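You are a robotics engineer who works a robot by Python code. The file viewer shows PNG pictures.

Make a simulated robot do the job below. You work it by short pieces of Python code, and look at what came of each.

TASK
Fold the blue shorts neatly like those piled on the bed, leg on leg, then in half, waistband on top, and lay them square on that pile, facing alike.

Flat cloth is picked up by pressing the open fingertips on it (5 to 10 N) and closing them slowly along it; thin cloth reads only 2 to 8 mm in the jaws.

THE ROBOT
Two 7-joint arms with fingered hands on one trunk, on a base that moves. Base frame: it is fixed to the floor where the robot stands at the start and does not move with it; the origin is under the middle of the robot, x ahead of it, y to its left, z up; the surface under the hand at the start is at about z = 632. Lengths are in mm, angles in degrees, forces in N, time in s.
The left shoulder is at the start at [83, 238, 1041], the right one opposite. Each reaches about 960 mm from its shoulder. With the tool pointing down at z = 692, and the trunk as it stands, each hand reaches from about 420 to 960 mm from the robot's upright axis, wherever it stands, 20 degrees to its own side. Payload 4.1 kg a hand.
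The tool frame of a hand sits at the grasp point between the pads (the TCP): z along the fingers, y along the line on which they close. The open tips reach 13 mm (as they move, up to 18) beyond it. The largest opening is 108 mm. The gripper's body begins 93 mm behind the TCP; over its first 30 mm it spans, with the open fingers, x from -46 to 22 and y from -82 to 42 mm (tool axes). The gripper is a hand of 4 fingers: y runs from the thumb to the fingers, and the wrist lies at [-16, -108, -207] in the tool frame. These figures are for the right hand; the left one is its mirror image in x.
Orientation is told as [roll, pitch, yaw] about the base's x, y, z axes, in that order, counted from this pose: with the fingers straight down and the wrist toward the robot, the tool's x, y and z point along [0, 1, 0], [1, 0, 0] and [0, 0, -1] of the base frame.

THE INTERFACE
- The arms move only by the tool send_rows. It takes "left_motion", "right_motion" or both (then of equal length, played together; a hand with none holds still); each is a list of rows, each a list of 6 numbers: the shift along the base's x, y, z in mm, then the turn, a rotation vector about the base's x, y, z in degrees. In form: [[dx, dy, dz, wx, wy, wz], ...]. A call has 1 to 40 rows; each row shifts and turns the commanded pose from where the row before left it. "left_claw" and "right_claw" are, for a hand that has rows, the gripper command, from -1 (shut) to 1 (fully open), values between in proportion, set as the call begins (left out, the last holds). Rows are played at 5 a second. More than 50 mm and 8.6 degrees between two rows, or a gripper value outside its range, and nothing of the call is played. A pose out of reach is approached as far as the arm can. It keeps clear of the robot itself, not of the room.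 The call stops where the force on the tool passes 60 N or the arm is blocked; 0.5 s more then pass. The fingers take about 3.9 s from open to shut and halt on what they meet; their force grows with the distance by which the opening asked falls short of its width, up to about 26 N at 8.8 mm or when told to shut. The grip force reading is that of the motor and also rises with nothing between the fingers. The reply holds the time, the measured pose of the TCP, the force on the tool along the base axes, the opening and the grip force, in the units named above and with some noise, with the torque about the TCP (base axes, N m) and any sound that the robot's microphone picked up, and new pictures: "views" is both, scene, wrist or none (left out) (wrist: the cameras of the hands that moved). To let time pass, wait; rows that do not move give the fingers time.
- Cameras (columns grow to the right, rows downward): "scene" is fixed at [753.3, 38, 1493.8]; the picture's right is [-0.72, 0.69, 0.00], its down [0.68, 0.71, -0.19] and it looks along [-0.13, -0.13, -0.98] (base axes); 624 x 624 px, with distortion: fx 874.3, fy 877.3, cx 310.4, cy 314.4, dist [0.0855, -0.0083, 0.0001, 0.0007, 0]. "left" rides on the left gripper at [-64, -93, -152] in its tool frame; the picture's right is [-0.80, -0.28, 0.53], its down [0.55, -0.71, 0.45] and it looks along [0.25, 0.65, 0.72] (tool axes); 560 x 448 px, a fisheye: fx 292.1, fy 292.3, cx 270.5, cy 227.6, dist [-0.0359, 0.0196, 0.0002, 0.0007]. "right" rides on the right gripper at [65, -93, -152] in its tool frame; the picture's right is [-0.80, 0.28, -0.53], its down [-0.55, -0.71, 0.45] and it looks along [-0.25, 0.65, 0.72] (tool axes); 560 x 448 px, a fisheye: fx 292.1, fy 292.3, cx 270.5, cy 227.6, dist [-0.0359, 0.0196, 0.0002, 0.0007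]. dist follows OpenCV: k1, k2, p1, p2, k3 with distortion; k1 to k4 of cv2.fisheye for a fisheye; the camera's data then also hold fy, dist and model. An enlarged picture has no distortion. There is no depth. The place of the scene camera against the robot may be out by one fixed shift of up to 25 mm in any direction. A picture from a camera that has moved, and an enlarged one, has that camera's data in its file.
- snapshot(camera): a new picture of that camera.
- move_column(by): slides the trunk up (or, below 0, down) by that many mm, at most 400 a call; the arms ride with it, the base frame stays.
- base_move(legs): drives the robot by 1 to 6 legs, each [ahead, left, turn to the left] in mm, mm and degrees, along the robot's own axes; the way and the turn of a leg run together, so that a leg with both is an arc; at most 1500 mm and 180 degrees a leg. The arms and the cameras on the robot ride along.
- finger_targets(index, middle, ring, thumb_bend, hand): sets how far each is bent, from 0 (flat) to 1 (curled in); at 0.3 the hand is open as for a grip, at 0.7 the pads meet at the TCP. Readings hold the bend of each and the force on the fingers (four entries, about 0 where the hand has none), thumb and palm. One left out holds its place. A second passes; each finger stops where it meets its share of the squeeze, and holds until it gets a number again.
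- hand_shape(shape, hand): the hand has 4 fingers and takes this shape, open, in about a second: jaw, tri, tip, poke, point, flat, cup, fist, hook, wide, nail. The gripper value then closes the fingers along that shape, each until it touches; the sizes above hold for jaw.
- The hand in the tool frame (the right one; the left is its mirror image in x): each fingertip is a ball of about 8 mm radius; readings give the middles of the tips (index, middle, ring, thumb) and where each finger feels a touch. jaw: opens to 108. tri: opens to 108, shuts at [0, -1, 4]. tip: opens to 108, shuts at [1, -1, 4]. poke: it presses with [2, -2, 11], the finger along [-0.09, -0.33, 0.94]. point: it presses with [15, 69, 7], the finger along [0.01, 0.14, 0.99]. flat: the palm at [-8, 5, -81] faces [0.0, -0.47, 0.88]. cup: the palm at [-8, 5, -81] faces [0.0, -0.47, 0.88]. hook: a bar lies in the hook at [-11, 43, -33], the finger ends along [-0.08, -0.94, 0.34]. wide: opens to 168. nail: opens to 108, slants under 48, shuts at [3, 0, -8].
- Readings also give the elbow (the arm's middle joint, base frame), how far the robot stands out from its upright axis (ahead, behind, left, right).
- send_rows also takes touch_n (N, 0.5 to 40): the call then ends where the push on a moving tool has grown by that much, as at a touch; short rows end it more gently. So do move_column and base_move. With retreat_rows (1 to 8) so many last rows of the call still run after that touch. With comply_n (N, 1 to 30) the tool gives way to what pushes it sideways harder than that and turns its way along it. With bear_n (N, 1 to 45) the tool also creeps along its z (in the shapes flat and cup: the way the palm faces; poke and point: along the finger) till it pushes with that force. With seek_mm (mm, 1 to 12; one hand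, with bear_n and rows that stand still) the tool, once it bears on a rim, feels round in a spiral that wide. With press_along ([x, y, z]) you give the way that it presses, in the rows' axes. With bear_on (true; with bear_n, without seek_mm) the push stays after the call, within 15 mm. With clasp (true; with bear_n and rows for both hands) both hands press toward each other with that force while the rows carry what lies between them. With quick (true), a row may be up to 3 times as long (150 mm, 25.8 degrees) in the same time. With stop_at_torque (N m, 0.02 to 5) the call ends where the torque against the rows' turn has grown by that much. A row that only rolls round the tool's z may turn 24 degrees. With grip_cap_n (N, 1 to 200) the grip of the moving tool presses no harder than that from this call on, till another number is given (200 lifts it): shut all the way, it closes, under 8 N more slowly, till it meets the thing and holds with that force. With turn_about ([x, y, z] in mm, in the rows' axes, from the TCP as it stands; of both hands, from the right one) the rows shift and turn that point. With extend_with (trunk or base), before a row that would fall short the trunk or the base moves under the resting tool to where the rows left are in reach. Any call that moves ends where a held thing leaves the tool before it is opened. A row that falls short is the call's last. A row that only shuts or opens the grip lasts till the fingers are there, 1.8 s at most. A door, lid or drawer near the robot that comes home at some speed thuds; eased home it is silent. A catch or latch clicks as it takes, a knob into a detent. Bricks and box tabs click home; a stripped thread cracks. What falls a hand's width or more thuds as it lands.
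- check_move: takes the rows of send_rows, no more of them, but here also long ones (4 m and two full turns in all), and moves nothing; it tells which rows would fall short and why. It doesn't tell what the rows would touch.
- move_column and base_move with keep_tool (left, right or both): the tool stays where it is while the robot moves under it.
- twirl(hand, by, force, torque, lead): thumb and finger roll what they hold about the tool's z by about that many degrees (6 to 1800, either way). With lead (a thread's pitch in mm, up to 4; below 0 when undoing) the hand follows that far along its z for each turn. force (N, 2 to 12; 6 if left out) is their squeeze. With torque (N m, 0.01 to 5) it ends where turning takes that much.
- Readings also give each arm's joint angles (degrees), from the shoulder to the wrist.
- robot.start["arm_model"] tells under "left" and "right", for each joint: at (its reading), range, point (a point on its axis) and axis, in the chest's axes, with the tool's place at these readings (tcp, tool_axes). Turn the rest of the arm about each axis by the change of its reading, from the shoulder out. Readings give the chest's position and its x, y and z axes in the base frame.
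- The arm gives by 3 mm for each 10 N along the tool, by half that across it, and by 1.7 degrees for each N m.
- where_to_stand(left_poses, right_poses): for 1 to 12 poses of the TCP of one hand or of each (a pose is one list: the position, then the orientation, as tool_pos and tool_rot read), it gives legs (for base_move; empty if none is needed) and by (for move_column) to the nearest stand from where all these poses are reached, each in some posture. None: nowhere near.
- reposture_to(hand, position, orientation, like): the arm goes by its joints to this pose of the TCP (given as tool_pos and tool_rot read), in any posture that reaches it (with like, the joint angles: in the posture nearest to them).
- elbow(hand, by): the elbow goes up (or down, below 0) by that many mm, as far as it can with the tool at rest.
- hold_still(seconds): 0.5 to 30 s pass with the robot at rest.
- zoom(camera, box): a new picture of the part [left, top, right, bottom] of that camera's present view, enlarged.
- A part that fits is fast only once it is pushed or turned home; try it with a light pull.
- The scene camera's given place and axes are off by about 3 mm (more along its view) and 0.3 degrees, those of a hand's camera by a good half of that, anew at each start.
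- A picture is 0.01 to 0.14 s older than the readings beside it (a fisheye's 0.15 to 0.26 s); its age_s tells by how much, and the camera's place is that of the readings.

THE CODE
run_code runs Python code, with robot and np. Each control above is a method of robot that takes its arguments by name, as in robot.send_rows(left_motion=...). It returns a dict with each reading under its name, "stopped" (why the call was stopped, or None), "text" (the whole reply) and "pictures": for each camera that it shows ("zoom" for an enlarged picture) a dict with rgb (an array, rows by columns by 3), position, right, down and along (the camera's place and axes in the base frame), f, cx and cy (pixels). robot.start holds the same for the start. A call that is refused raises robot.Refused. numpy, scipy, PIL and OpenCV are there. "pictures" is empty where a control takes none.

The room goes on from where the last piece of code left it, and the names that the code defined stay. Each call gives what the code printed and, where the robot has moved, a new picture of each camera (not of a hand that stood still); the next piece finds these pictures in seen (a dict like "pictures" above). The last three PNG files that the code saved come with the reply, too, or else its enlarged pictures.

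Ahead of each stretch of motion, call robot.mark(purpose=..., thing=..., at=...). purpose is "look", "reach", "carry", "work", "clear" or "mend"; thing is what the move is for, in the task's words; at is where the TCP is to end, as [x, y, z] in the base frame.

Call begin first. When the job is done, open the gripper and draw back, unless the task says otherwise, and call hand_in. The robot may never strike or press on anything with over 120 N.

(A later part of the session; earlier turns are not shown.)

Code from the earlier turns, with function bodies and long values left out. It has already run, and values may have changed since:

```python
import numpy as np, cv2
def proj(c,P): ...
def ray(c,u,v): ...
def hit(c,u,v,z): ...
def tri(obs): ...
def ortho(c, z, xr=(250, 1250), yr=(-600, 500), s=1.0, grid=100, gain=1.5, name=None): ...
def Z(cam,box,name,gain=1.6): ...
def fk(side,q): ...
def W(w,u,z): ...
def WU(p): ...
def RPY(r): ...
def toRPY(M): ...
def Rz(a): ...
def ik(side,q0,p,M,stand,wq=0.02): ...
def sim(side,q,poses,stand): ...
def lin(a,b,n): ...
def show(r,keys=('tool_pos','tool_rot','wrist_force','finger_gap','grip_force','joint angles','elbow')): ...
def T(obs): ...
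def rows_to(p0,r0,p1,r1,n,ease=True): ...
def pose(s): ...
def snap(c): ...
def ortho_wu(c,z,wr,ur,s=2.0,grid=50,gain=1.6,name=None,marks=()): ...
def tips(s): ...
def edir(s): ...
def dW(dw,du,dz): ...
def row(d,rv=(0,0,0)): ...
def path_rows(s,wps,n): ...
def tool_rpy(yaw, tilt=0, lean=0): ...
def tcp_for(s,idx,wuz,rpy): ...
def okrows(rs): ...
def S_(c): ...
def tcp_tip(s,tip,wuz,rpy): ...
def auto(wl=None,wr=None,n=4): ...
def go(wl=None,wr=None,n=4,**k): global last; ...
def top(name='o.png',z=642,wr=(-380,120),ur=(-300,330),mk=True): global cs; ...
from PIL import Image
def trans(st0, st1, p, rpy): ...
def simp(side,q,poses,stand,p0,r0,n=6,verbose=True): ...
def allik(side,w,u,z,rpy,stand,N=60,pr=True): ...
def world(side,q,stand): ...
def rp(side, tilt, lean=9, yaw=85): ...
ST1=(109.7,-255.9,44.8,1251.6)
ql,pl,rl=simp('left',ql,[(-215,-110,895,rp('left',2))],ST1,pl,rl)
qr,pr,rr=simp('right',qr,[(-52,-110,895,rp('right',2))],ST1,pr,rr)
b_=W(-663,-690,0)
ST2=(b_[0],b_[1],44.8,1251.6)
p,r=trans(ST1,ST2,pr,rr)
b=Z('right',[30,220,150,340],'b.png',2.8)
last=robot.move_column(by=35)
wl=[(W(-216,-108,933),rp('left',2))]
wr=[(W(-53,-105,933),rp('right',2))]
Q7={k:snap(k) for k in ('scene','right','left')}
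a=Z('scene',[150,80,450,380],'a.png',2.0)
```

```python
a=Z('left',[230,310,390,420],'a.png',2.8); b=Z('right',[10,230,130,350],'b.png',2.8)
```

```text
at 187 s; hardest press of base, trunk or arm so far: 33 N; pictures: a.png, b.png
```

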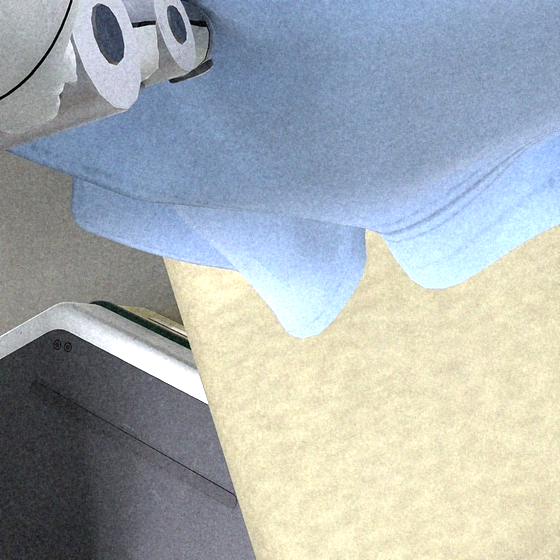

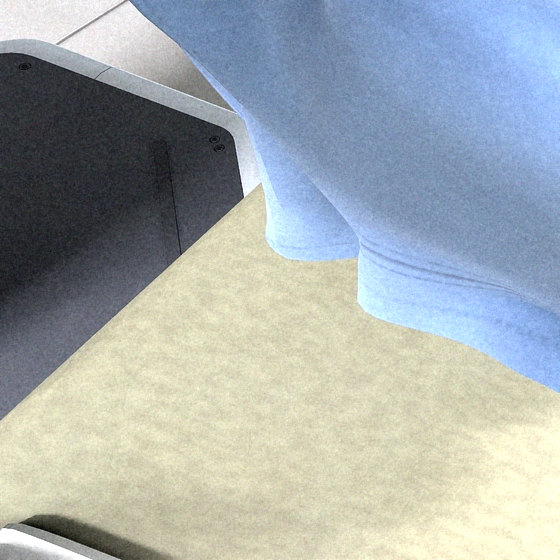

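```python
for nm,p,q in (('hem near a',(302,337),(285,259)),('hem near b',(292,332),(270,246)),('waist near',(420,285),(361,305)),('waist near stitch',(392,240),(360,252))):
    print(nm,T([(a,*p),(b,*q)]))
for z in (670,690,710): print(z,'lower hem corner',WU(hit(a,74,222,z)))
print(tips('left'))
```

```text
hem near a (array([-263.6, -161. ,  701.6]), array([2., 2.]))
hem near b (array([-260.9, -160.7,  728.4]), array([1.7, 1.7]))
waist near (array([-205.4, -167.1,  753.8]), array([0.1, 0.1]))
waist near stitch (array([-203.6, -156. ,  799.7]), array([0.6, 0.6]))
670 lower hem corner [-364.4  -73.2  670. ]
690 lower hem corner [-355.7  -78.9  690. ]
710 lower hem corner [-347.   -84.5  710. ]
[array([-207.1, -101.5,  930.1]), array([-224.3, -102.3,  925.8]), array([-245.3, -105.9,  927.8]), array([-216.6, -120.7,  932.1])]
at 187 s; hardest press of base, trunk or arm so far: 33 N; pictures: none, as the robot has not moved
```

```python
h=np.radians(last['robot x, y, heading'][2]); d=np.array(dW(0,-385,0))[:2]
leg=[float(d@[np.cos(h),np.sin(h)]),float(d@[-np.sin(h),np.cos(h)]),0]; print(leg)
last=robot.base_move(legs=[leg]); show(last); print(WU(list(last['robot x, y, heading'][:2])+[0]))
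```

```text
[-295.3585834488903, -246.95810815412577, 0]
t 190.6 stopped None base [72.0, -637.9, 44.7] chest [78.2, -636.9, 1287.1]
  left {'tool_pos': [537.5, -495.9, 934.5], 'tool_rot': [-9.1, 2.2, 84.7], 'wrist_force': [3.3, 0.6, -0.8], 'finger_gap': 0.0, 'grip_force': 26.1, 'joint angles': [78.3, -7.3, -90.7, 98.6, 52.5, -112.2, 164.2], 'elbow': [318.0, -290.0, 1183.0]} | wu [-215.2 -489.9  934.5] elb wu [-452.8 -305.1 1183. ]
  right {'tool_pos': [701.0, -507.5, 933.9], 'tool_rot': [8.8, 2.3, 85.3], 'wrist_force': [-1.2, -0.2, -1.2], 'finger_gap': 0.0, 'grip_force': 26.3, 'joint angles': [35.1, 82.0, -55.0, 118.4, 82.9, -37.7, 3.5], 'elbow': [639.0, -923.0, 1255.0]} | wu [ -51.3 -486.3  933.9] elb wu [ -74.7 -905.8 1255. ]
[-665.6 -674.3    0. ]
at 191 s; hardest press of base, trunk or arm so far: 33 N; pictures: scene, right, left
```

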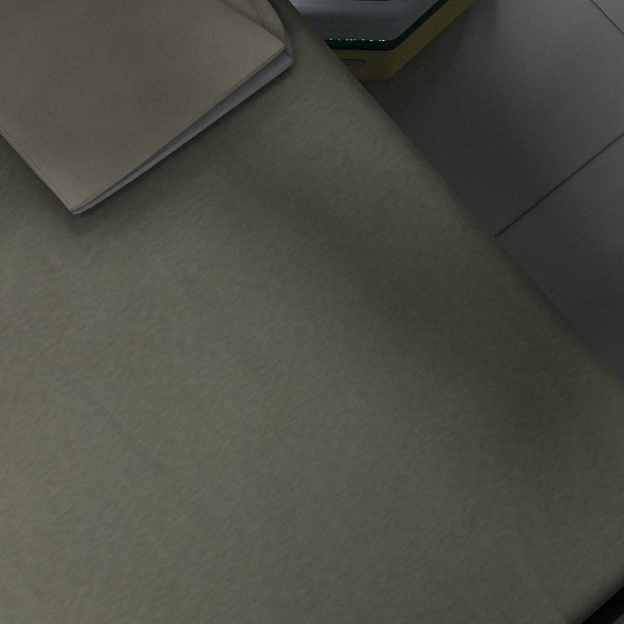

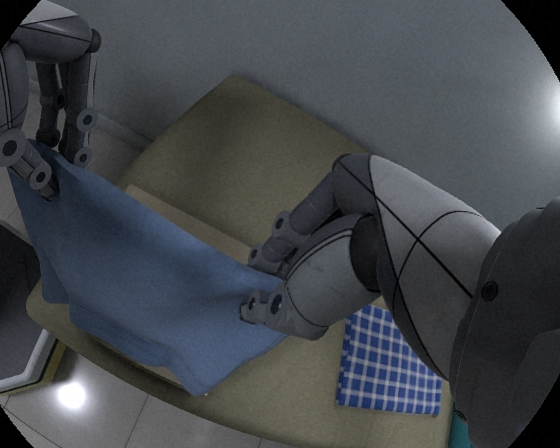

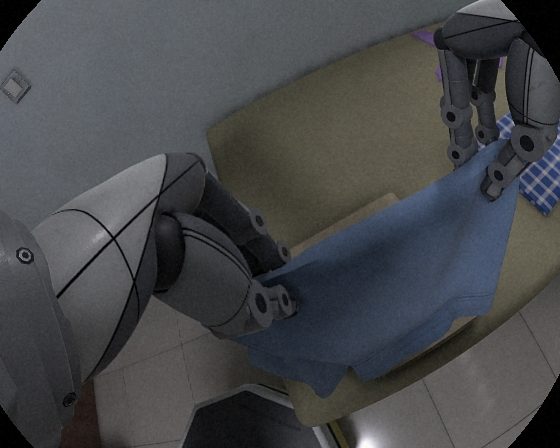

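```python
Q8={k:snap(k) for k in ('scene','right','left')}
a=Z('left',[280,260,510,430],'a.png',2.6); b=Z('right',[20,250,250,420],'b.png',2.6)
Image.fromarray(np.hstack([ortho_wu(Q8[n],664,(-360,20),(-620,-260),s=1.5,grid=50,gain=2.2) for n in ('left','right')])).save('c.png')
```

```text
at 193 s; hardest press of base, trunk or arm so far: 33 N; pictures: a.png, b.png, c.png
```

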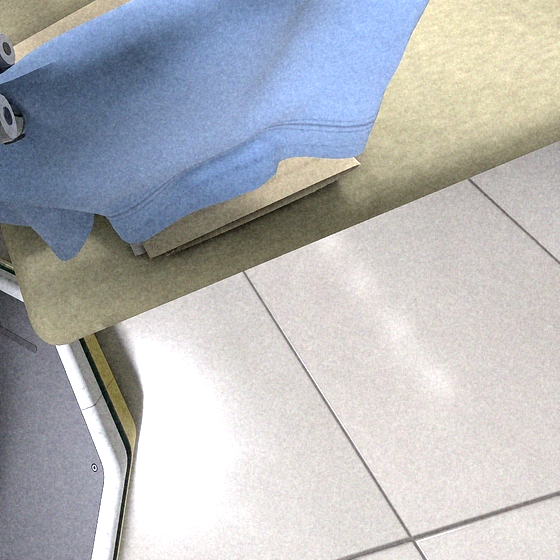

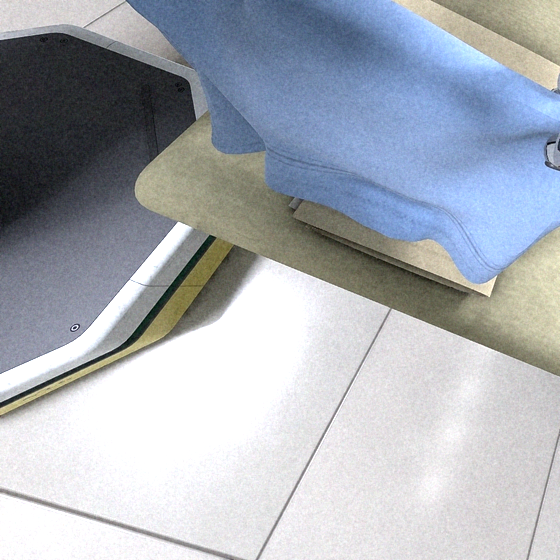

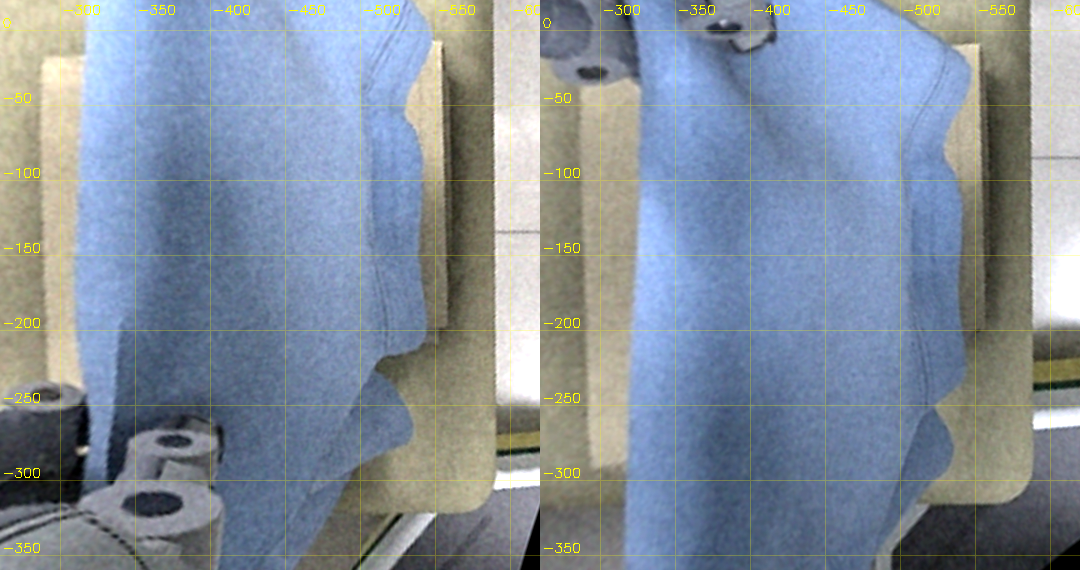

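```python
c7=S_(Q7['scene'])
for px in ((378,190),(345,225),(300,267),(250,305),(200,331)):
    print(px,[WU(hit(c7,*px,z)).round(0) for z in (900,800,700)])
print(T([(a,360,164),(b,489,296)]),T([(a,151,259),(b,293,217)]))
for nm,p,q in (('hem near',(67,261),(222,153)),('waist near',(133,243),(270,188)),('waist far',(360,155),(480,281))):
    print(nm,T([(a,*p),(b,*q)]))
```

```text
(378, 190) [array([-205.,  -68.,  900.]), array([-232.,  -89.,  800.]), array([-260., -111.,  700.])]
(345, 225) [array([-170.,  -62.,  900.]), array([-192.,  -83.,  800.]), array([-214., -103.,  700.])]
(300, 267) [array([-127.,  -58.,  900.]), array([-141.,  -78.,  800.]), array([-156.,  -98.,  700.])]
(250, 305) [array([-83., -58., 900.]), array([-90., -78., 800.]), array([-97., -98., 700.])]
(200, 331) [array([-45., -65., 900.]), array([-46., -86., 800.]), array([ -46., -108.,  700.])]
(array([ -10. , -554.2,  671.2]), array([1.2, 1.2])) (array([-197. , -558. ,  661.2]), array([1.3, 1.3]))
hem near (array([-258.9, -539.6,  709.3]), array([0.5, 0.5]))
waist near (array([-198.9, -550.3,  755. ]), array([0.1, 0.1]))
waist far (array([ -35.5, -552.4,  747.5]), array([2.2, 2.2]))
at 193 s; hardest press of base, trunk or arm so far: 33 N; pictures: none, as the robot has not moved
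```

```python
ortho_wu(c7,632,(-340,120),(-260,160),s=2,grid=50,gain=2.6,name='a.png')
im=np.array(Image.open('a.png')).astype(float); im=np.clip((im-90)*2.2,0,255).astype(np.uint8); Image.fromarray(im).save('a.png')
```

```text
at 193 s; hardest press of base, trunk or arm so far: 33 N; pictures: a.png
```

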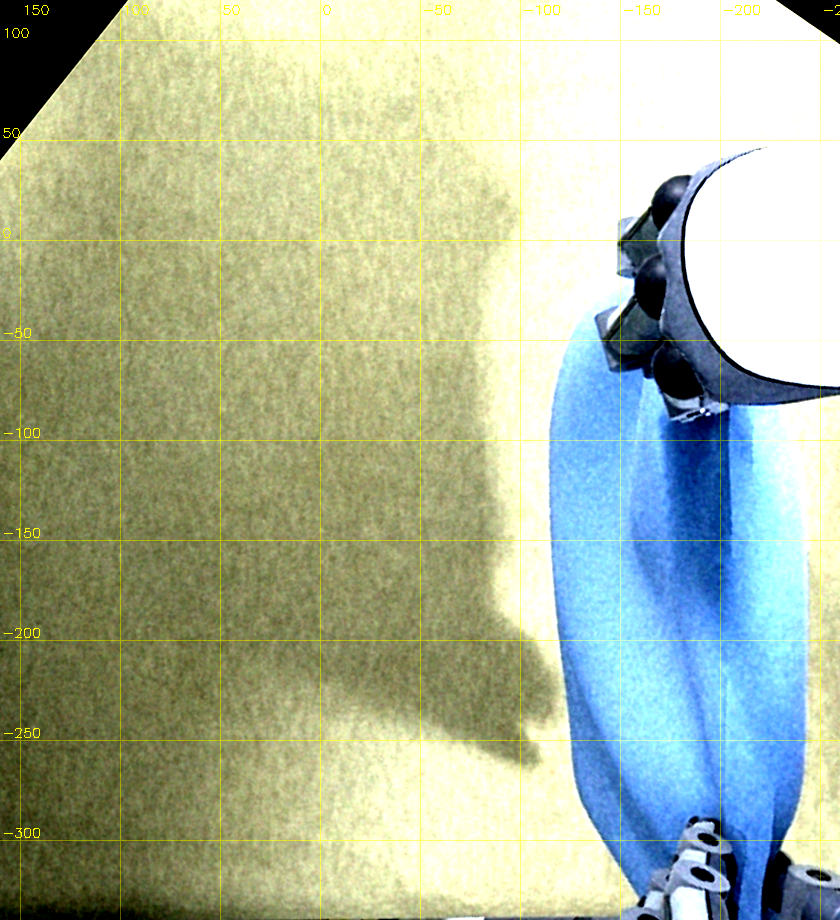

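```python
def both(pts):
    wl=[(W(-213.5,u-2,z),rp('left',t,9,86.5)) for u,z,t in pts]; wr=[(W(-50,u+2,z),rp('right',t,9,86.5)) for u,z,t in pts]; return wl,wr
def both(pts):
    wl=[(W(-213.5,u-2,z),rp('left',t,9,85)) for u,z,t in pts]; wr=[(W(-50,u+2,z),rp('right',t,9,85)) for u,z,t in pts]; return wl,wr
A=[(-518,924,2),(-531,908,2),(-521,888,3),(-487,853,5)]
B=[(-438,805,7),(-390,756,9),(-355,716,10),(-340,694,10),(-325,694,10),(-320,760,8)]
wl,wr=both(A+B); print(robot.check_move(**auto(wl,wr,30))['text'][:500])
wl,wr=both(A); print(robot.check_move(**auto(wl,wr,12))['text'][:500])
```

```text
every row is in reach
left fingertips at the last pose, as now bent (base frame): [[566.0, -325.0, 756.0], [549.0, -323.0, 751.0], [528.0, -325.0, 754.0], [554.0, -342.0, 759.0]]
right fingertips at the last pose, as now bent (base frame): [[707.0, -336.0, 756.0], [723.0, -337.0, 753.0], [744.0, -339.0, 754.0], [715.0, -357.0, 759.0]]
every row is in reach
left fingertips at the last pose, as now bent (base frame): [[551.0, -491.0, 849.0], [533.0, -489.0, 844.0], [512.0, -491.0, 847.0], [539.0, -508.0, 851.0]]
right fingertips at the last pose, as now bent (base frame): [[692.0, -502.0, 849.0], [708.0, -503.0, 846.0], [729.0, -506.0, 848.0], [700.0, -523.0, 851.0]]
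at 194 s; hardest press of base, trunk or arm so far: 33 N; pictures: scene
```

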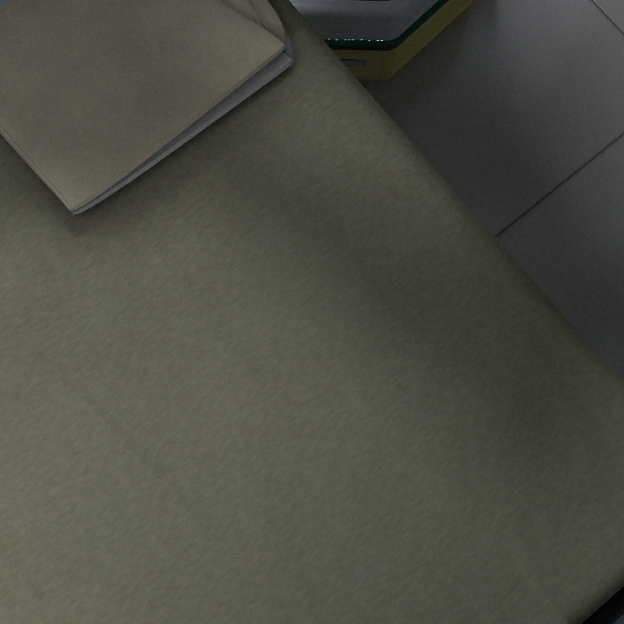

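```python
c=Z('scene',[0,0,104,104],'a.png',2.4)
im=c['rgb'].astype(int); m=(im[...,2]-im[...,0])>15
ys,xs=np.nonzero(m); print(len(xs))
if len(xs):
    for x in range(0,xs.max()+1,40):
        col=np.nonzero(m[:,x])[0]
        if len(col): print(x,col.max(),[WU(hit(S_(c),x,col.max(),z)).round(0) for z in (685,700,715)])
A=[(-525,925,2),(-543,908,2),(-532,888,3),(-494,853,5)]
wl,wr=both(A); print(robot.check_move(**auto(wl,wr,12))['text'][:300])
```

```text
1422
0 39 [array([ -88., -494.,  685.]), array([ -87., -483.,  700.]), array([ -86., -473.,  715.])]
40 16 [array([ -96., -493.,  685.]), array([ -95., -483.,  700.]), array([ -94., -472.,  715.])]
left hand would fall short: row 5 (row 5: the arm would meet the robot's body; short by 10.0 mm and 0.0 degrees; another posture of the arm reaches the last pose; with extend_with the robot looks for a place from which the rows are in reach)
left fingertips at the last pose, as now bent (base frame)
at 194 s; hardest press of base, trunk or arm so far: 33 N; pictures: scene, a.png
```

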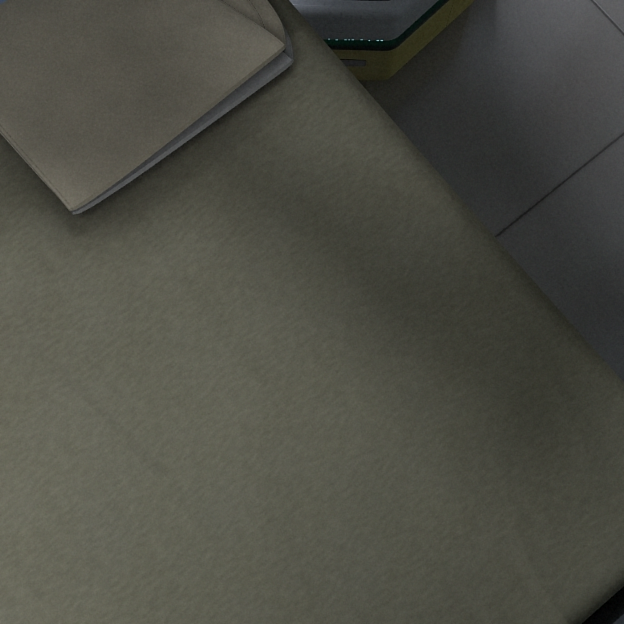

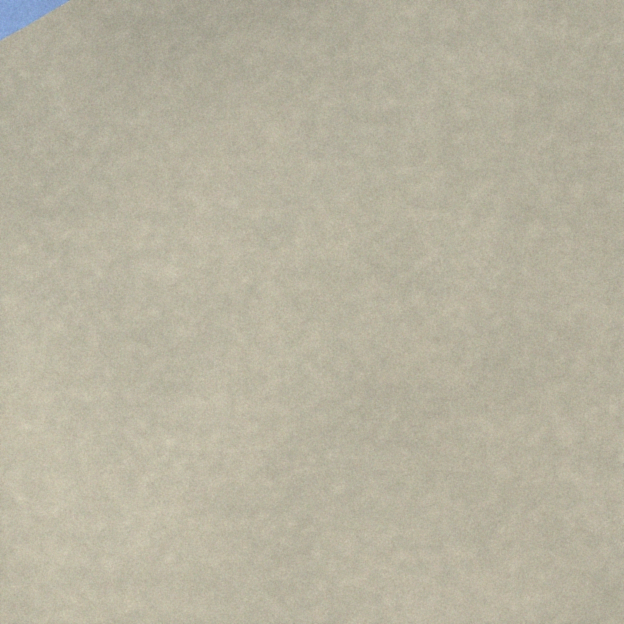

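```python
A=[(-519,925,2),(-532,906,2),(-524,886,3),(-490,850,5),(-450,813,7)]
wl,wr=both(A)
print(go(wl,wr,n=18)); show(last)
Q9={k:snap(k) for k in ('scene','right','left')}
Image.fromarray(np.hstack([ortho_wu(Q9[n],672,(-360,20),(-620,-260),s=1.5,grid=50,gain=2.2) for n in ('left','right')])).save('c.png')
a=Z('scene',[0,0,300,230],'a.png',2.2)
```

```text
True
t 199.2 stopped None base [72.0, -637.9, 44.7] chest [77.9, -636.6, 1287.3]
  left {'tool_pos': [542.7, -458.0, 812.6], 'tool_rot': [-9.2, 6.7, 84.1], 'wrist_force': [0.6, 0.0, -0.6], 'finger_gap': 0.0, 'grip_force': 25.9, 'joint angles': [67.5, -4.7, -99.9, 88.2, 42.0, -96.7, 158.5], 'elbow': [283.0, -274.0, 1119.0]} | wu [-213.5 -451.7  812.6] elb wu [-489.1 -292.4 1119. ]
  right {'tool_pos': [705.1, -469.6, 813.2], 'tool_rot': [9.0, 6.5, 86.2], 'wrist_force': [-1.4, -0.3, -2.7], 'finger_gap': 0.0, 'grip_force': 26.1, 'joint angles': [35.1, 65.7, -61.1, 102.5, 75.0, -39.1, 0.7], 'elbow': [644.0, -858.0, 1165.0]} | wu [ -50.7 -448.2  813.2] elb wu [ -75.7 -840.6 1165. ]
at 199 s; hardest press of base, trunk or arm so far: 33 N; pictures: scene, right, left, c.png, a.png
```

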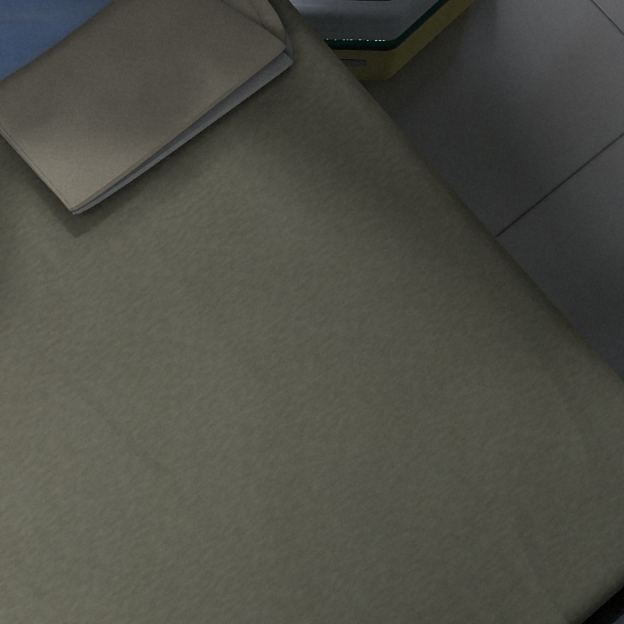

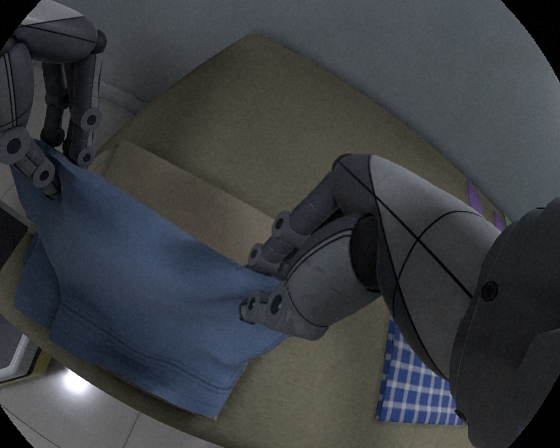

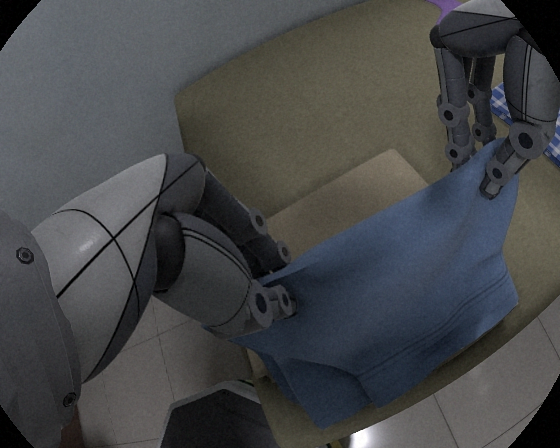

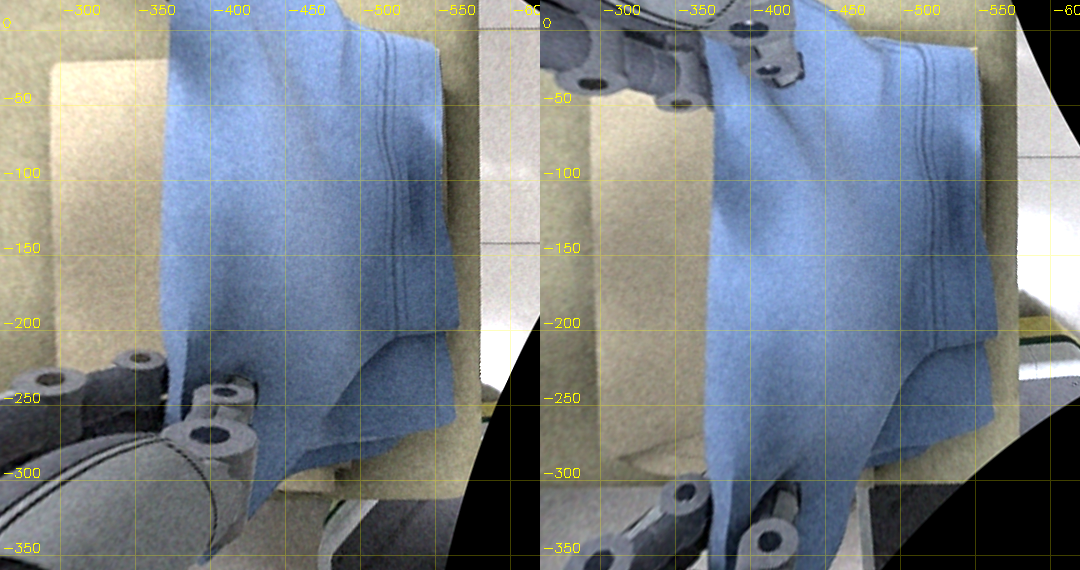

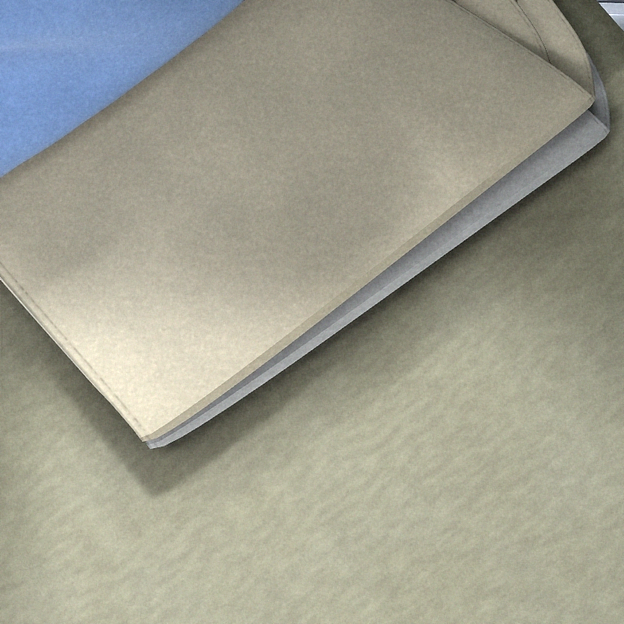

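```python
a=Z('left',[240,320,400,448],'a.png',2.8); b=Z('right',[0,220,130,370],'b.png',2.8)
```

```text
at 199 s; hardest press of base, trunk or arm so far: 33 N; pictures: a.png, b.png
```

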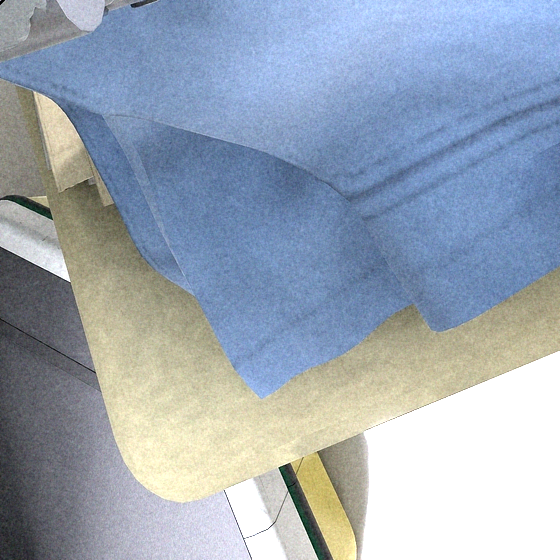

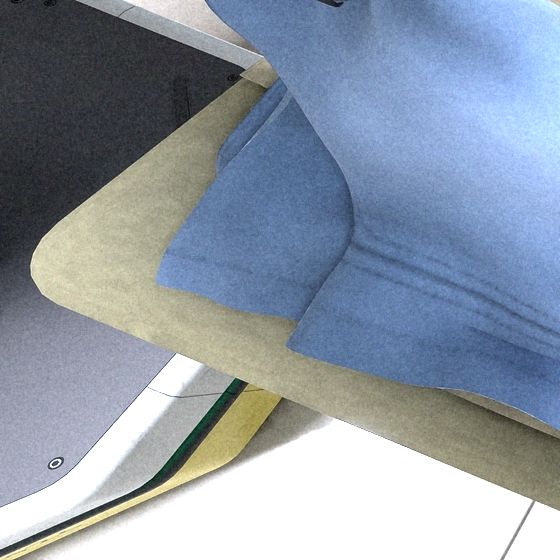

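```python
for nm,p,q in (('top hem corner',(262,398),(157,281)),('lower bulge',(146,260),(218,167)),('waist corner',(440,331),(287,346)),('tan corner',(58,193),(239,76))):
    print(nm,T([(a,*p),(b,*q)]))
```

```text
top hem corner (array([-258.8, -563.5,  670.7]), array([1.1, 1.1]))
lower bulge (array([-286.8, -517.4,  656.1]), array([1.5, 1.5]))
waist corner (array([-194.8, -562.4,  694.2]), array([0.7, 0.7]))
tan corner (array([-314. , -481.3,  656.8]), array([0.3, 0.3]))
at 199 s; hardest press of base, trunk or arm so far: 33 N; pictures: none, as the robot has not moved
```

```python
wl,wr=both([(-405,772,8),(-368,733,9),(-346,708,10)])
print(go(wl,wr,n=12)); show(last)
Q10={k:snap(k) for k in ('scene','right','left')}
Image.fromarray(np.hstack([ortho_wu(Q10[n],675,(-360,20),(-620,-260),s=1.5,grid=50,gain=2.2) for n in ('left','right')])).save('c.png')
a=Z('scene',[0,0,320,240],'a.png',2.2)
```

```text
True
t 202.2 stopped None base [72.0, -637.9, 44.7] chest [77.6, -635.1, 1287.7]
  left {'tool_pos': [551.9, -354.4, 708.1], 'tool_rot': [-8.8, 10.0, 83.5], 'wrist_force': [2.5, 0.3, -0.5], 'finger_gap': 0.0, 'grip_force': 25.9, 'joint angles': [59.0, 0.9, -102.9, 72.3, 35.6, -77.4, 147.1], 'elbow': [239.0, -247.0, 1075.0]} | wu [-213.9 -347.6  708.1] elb wu [-535.4 -269.6 1075. ]
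  right {'tool_pos': [715.5, -366.1, 707.5], 'tool_rot': [9.1, 10.4, 86.5], 'wrist_force': [-1.6, -0.3, -0.1], 'finger_gap': 0.0, 'grip_force': 26.0, 'joint angles': [42.6, 41.8, -65.4, 70.7, 78.0, -41.0, -10.2], 'elbow': [622.0, -715.0, 1088.0]} | wu [ -49.9 -344.2  707.5] elb wu [-110.8 -700.2 1088. ]
at 202 s; hardest press of base, trunk or arm so far: 33 N; pictures: scene, right, left, c.png, a.png
```

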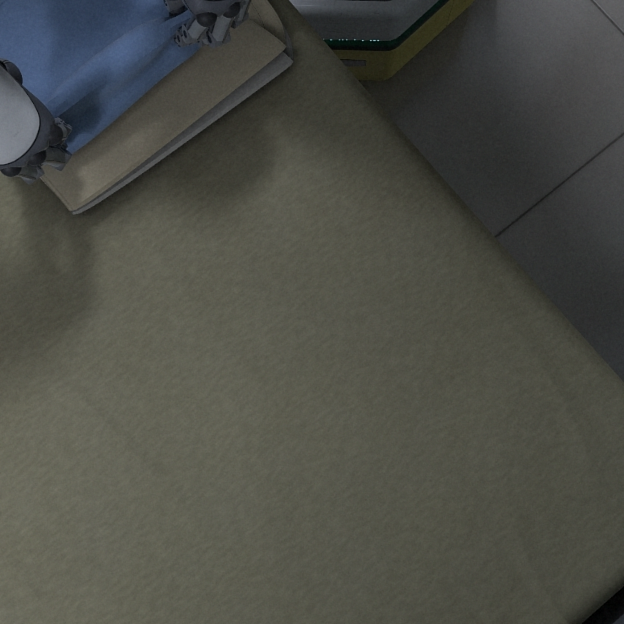

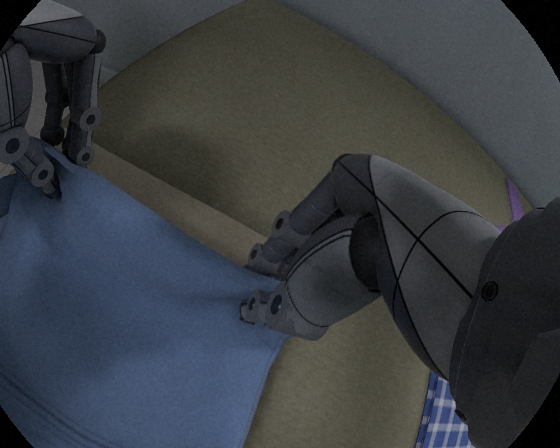

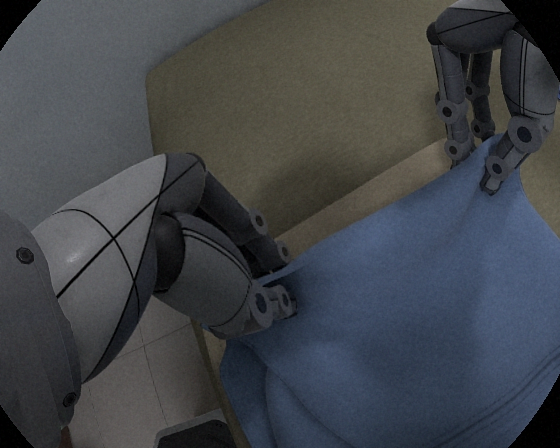

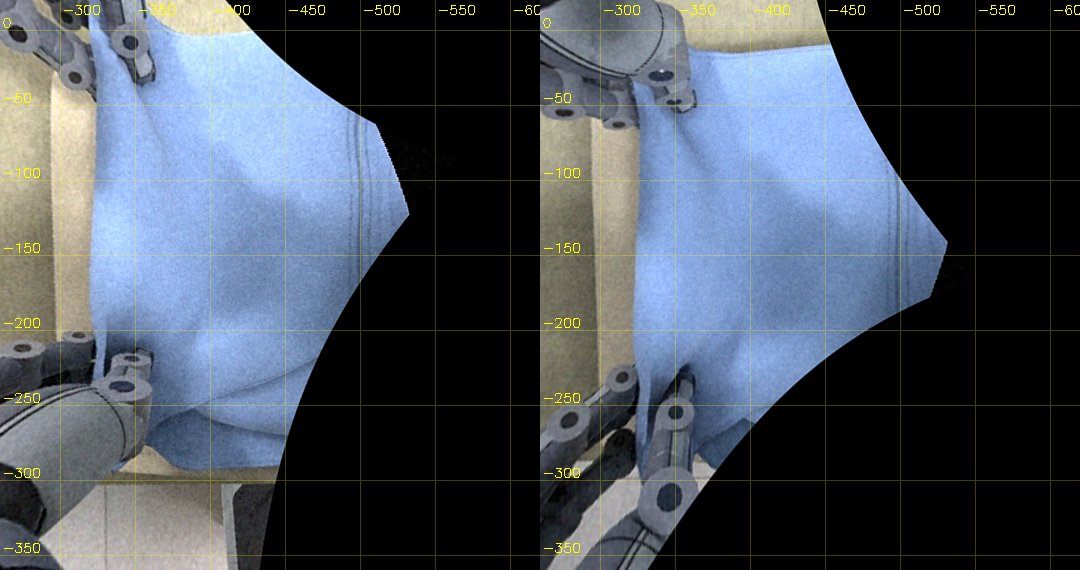

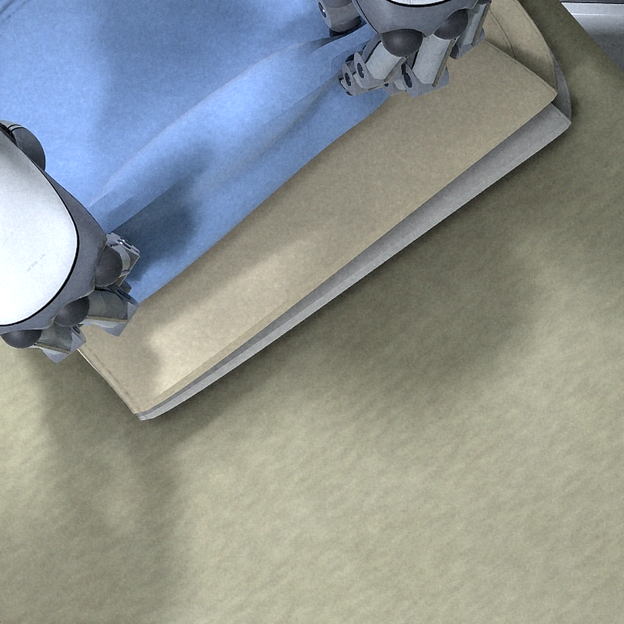

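```python
wl,wr=both([(-346,695,11)])
print(go(wl,wr,n=3)); show(last)
robot.mark(purpose='clear',thing='folded blue shorts',at=[float(x) for x in W(-50,-330,790)])
d=[row(dW(0,3.1,0.3),[0,0,0])]*9
print(robot.check_move(left_motion=d,right_motion=d)['text'][:60])
last=robot.send_rows(left_motion=d,right_motion=d,left_claw=0.0,right_claw=0.0); show(last); print(tips('left'),tips('right'))
a=Z('scene',[0,0,320,240],'a.png',2.2)
```

```text
True
t 203.4 stopped None base [72.0, -637.9, 44.7] chest [77.1, -635.4, 1287.8]
  left {'tool_pos': [552.7, -354.7, 695.3], 'tool_rot': [-9.4, 11.3, 83.0], 'wrist_force': [1.0, 0.0, 3.0], 'finger_gap': 0.0, 'grip_force': 26.1, 'joint angles': [57.8, 0.6, -103.0, 70.0, 35.0, -74.4, 146.3], 'elbow': [235.0, -250.0, 1068.0]} | wu [-213.1 -347.9  695.3] elb wu [-539.1 -273.  1068. ]
  right {'tool_pos': [715.7, -365.0, 696.3], 'tool_rot': [9.1, 10.3, 86.5], 'wrist_force': [-1.7, -0.4, 1.5], 'finger_gap': 0.0, 'grip_force': 26.0, 'joint angles': [42.4, 40.2, -65.3, 68.0, 78.8, -40.5, -12.3], 'elbow': [617.0, -708.0, 1082.0]} | wu [ -49.8 -343.1  696.3] elb wu [-116.4 -693.7 1082. ]
every row is in reach
left fingertips at the last pose, as n
t 205.7 stopped None base [72.0, -637.9, 44.7] chest [77.6, -634.9, 1287.4]
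  left {'tool_pos': [555.3, -327.5, 697.5], 'tool_rot': [-9.4, 11.3, 83.0], 'wrist_force': [1.8, -0.3, 0.3], 'finger_gap': 53.9, 'grip_force': 0.1, 'joint angles': [58.8, 2.8, -103.0, 70.1, 35.8, -72.5, 144.9], 'elbow': [232.0, -236.0, 1075.0]} | wu [-213.  -320.5  697.5] elb wu [-543.4 -259.3 1075. ]
  right {'tool_pos': [719.1, -337.3, 697.9], 'tool_rot': [9.2, 10.4, 86.7], 'wrist_force': [-0.5, -0.2, 0.0], 'finger_gap': 53.9, 'grip_force': 0.1, 'joint angles': [45.0, 36.3, -64.8, 62.0, 80.7, -41.8, -14.9], 'elbow': [612.0, -676.0, 1081.0]} | wu [ -49.  -315.2  697.9] elb wu [-124.4 -662.3 1081. ]
[array([-204.1, -286.6,  687.4]), array([-221.6, -287. ,  684.9]), array([-240. , -285.9,  686. ]), array([-217.3, -357.2,  700.8])] [array([ -59.9, -282.8,  689.2]), array([ -41. , -280.9,  685.8]), array([ -22.5, -280.7,  687.4]), array([ -44.7, -350.6,  700.5])]
at 206 s; hardest press of base, trunk or arm so far: 33 N; pictures: scene, right, left, a.png
```

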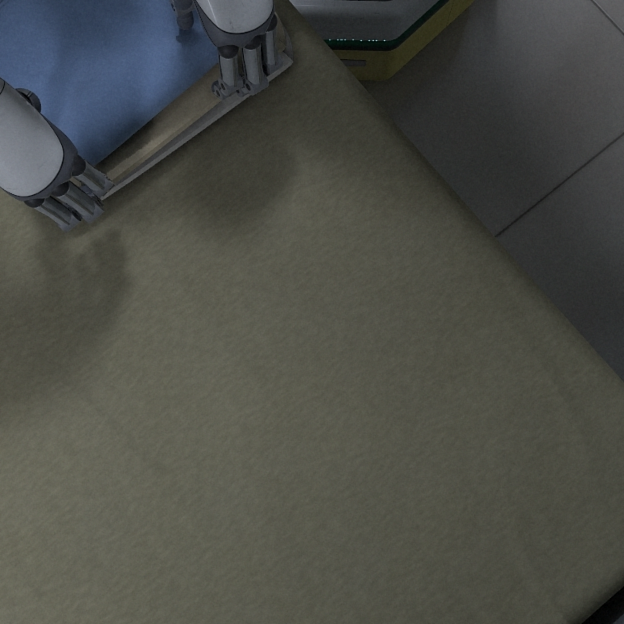

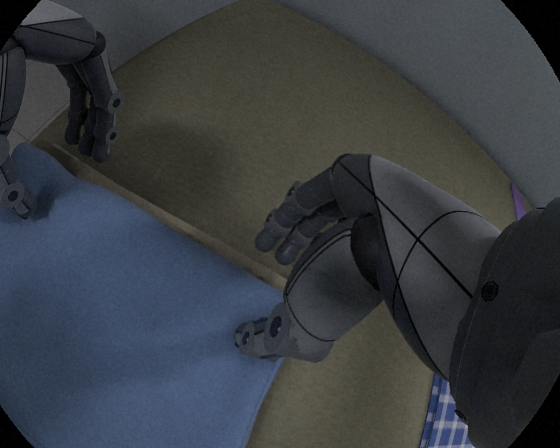

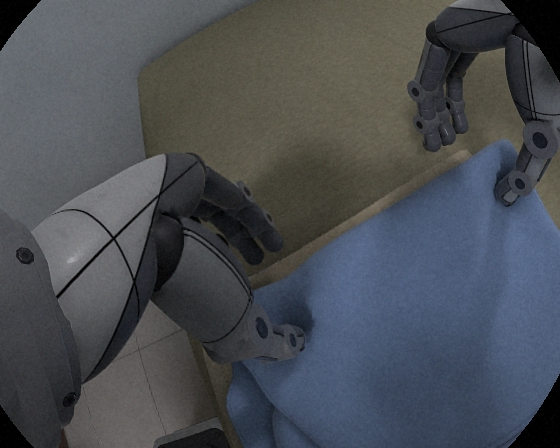

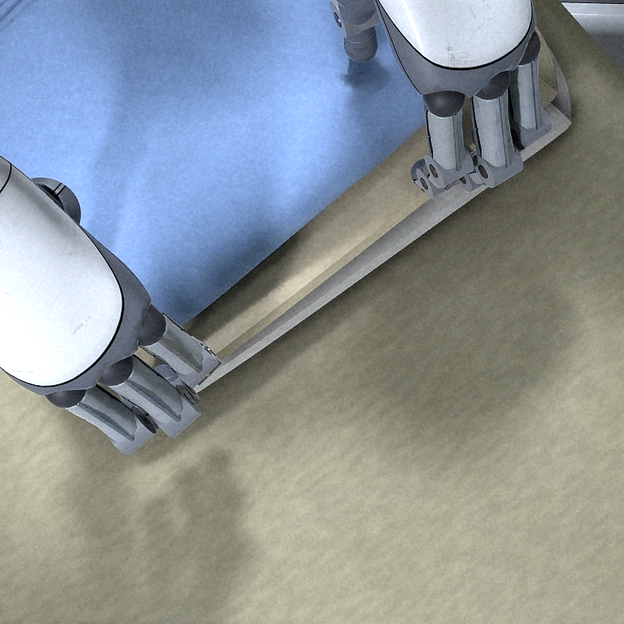

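```python
wl=[(W(-214,-324,735),rp('left',9)),(W(-222,-375,795),rp('left',3,8,80)),(W(-235,-450,835),rp('left',-4,5,75))]
wr=[(W(-49,-319,735),rp('right',9)),(W(-45,-372,795),rp('right',3,8,85)),(W(-38,-450,835),rp('right',-4,6,85))]
robot.mark(purpose='clear',thing='folded blue shorts',at=[float(x) for x in wr[-1][0]])
print(go(wl,wr,n=8)); show(last)
Q11={k:snap(k) for k in ('scene','right','left')}
Image.fromarray(np.hstack([ortho_wu(Q11[n],680,(-360,20),(-620,-260),s=1.5,grid=50,gain=2.2) for n in ('left','right')])).save('c.png')
a=Z('scene',[0,0,320,240],'a.png',2.2)
```

```text
True
t 208.4 stopped None base [72.0, -637.9, 44.7] chest [77.7, -636.9, 1287.5]
  left {'tool_pos': [521.5, -455.3, 835.0], 'tool_rot': [-5.0, -5.2, 75.3], 'wrist_force': [-0.3, 1.7, 0.1], 'finger_gap': 53.9, 'grip_force': 0.1, 'joint angles': [68.2, -6.4, -102.8, 92.1, 37.2, -107.5, 152.4], 'elbow': [288.0, -284.0, 1121.0]} | wu [-234.9 -450.9  835. ] elb wu [-483.2 -301.9 1121. ]
  right {'tool_pos': [716.4, -473.6, 834.9], 'tool_rot': [6.0, -3.7, 84.8], 'wrist_force': [-0.8, -0.8, 0.3], 'finger_gap': 53.9, 'grip_force': 0.1, 'joint angles': [29.2, 69.8, -57.2, 106.5, 71.2, -28.1, 0.5], 'elbow': [633.0, -895.0, 1172.0]} | wu [ -39.1 -451.1  834.9] elb wu [ -83.2 -878.4 1172. ]
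at 208 s; hardest press of base, trunk or arm so far: 33 N; pictures: scene, right, left, c.png, a.png
```

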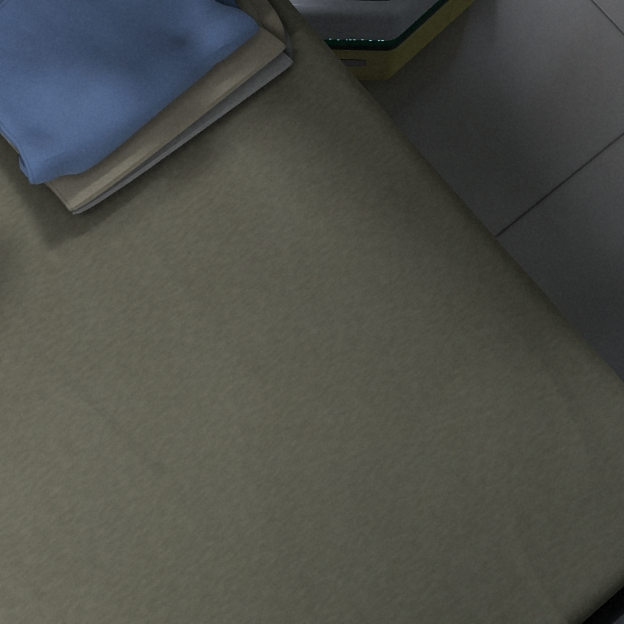

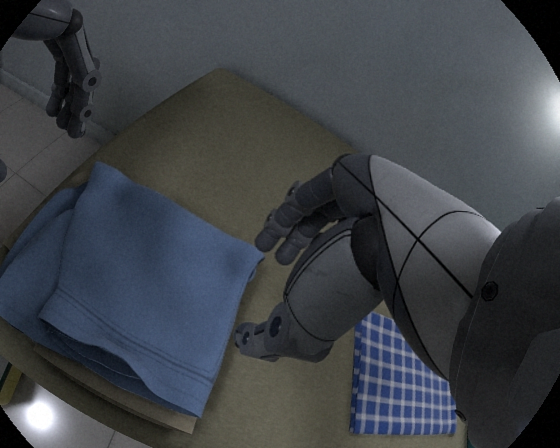

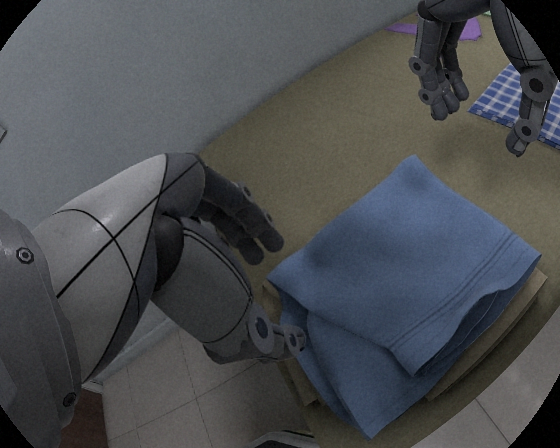

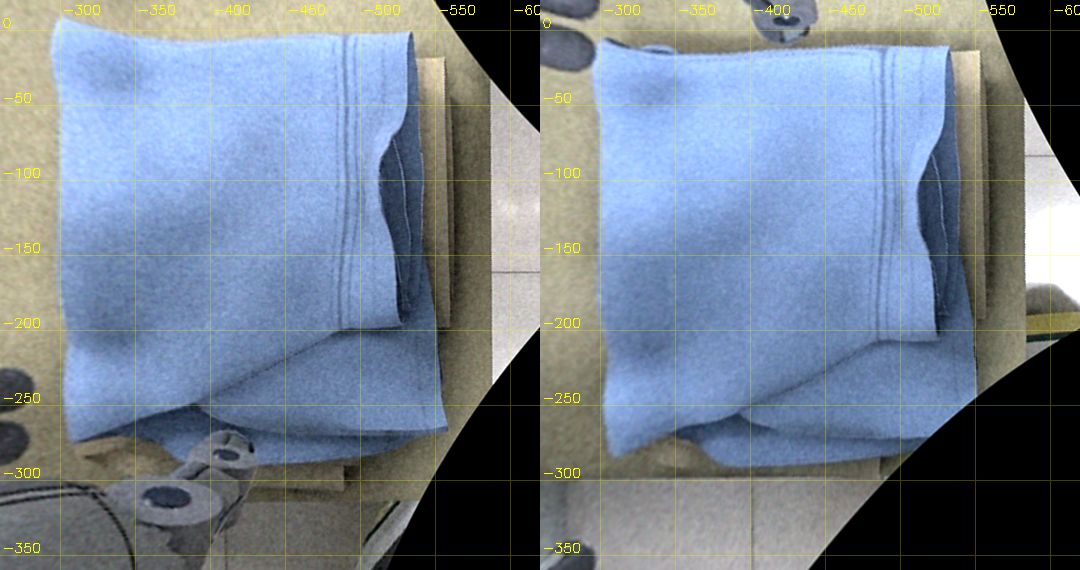

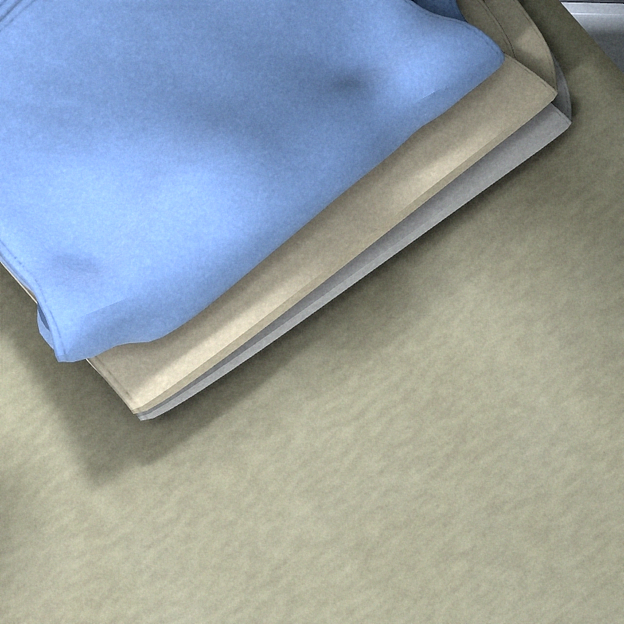

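```python
a=Z('left',[255,250,455,448],'a.png',2.8); b=Z('right',[0,150,280,448],'b.png',2.6); c=Z('left',[390,220,560,420],'c.png',2.6)
```

```text
at 208 s; hardest press of base, trunk or arm so far: 33 N; pictures: a.png, b.png, c.png
```

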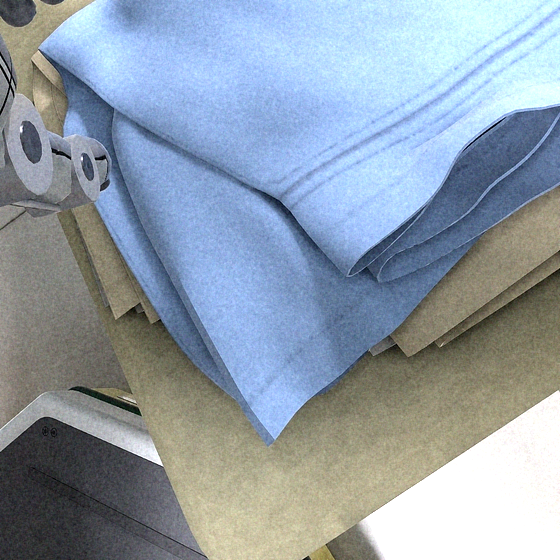

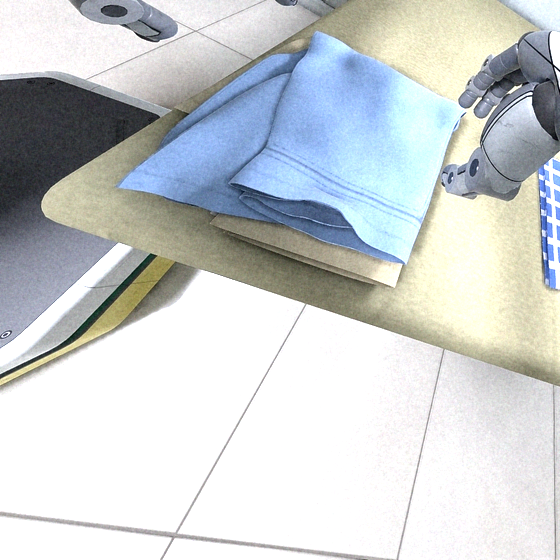

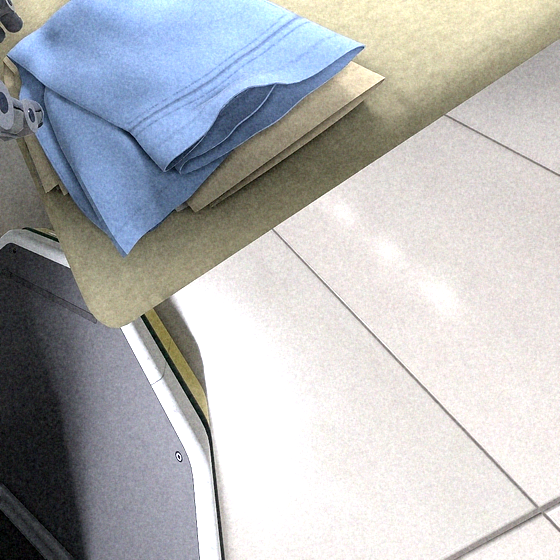

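```python
b2=Z('right',[0,180,130,380],'b.png',2.8)
a2=Z('left',[290,350,400,448],'a.png',3.0)
print('top hem corner',T([(a,271,446),(b,118,189)]))
print('waist near',T([(a,348,277),(b,229,182)]),'waist near lower',T([(a,378,282),(b,240,196)]))
print('waist far',T([(c,365,46),(b,408,263)]))
print('fold near',T([(Q11['left'],267,278),(Q11['right'],97,162)]),'fold far',T([(Q11['left'],414,155),(Q11['right'],264,253)]))
```

```text
top hem corner (array([-267.3, -558. ,  673.1]), array([1.3, 1.3]))
waist near (array([-196.7, -529.2,  702.7]), array([1.9, 1.9])) waist near lower (array([-187.4, -534.1,  683.9]), array([2., 2.]))
waist far (array([ -12.1, -534.3,  695.6]), array([2., 2.]))
fold near (array([-269.3, -326.1,  699.6]), array([0.6, 0.6])) fold far (array([ -17. , -328.7,  714.9]), array([1.9, 1.9]))
at 208 s; hardest press of base, trunk or arm so far: 33 N; pictures: b.png, a.png
```

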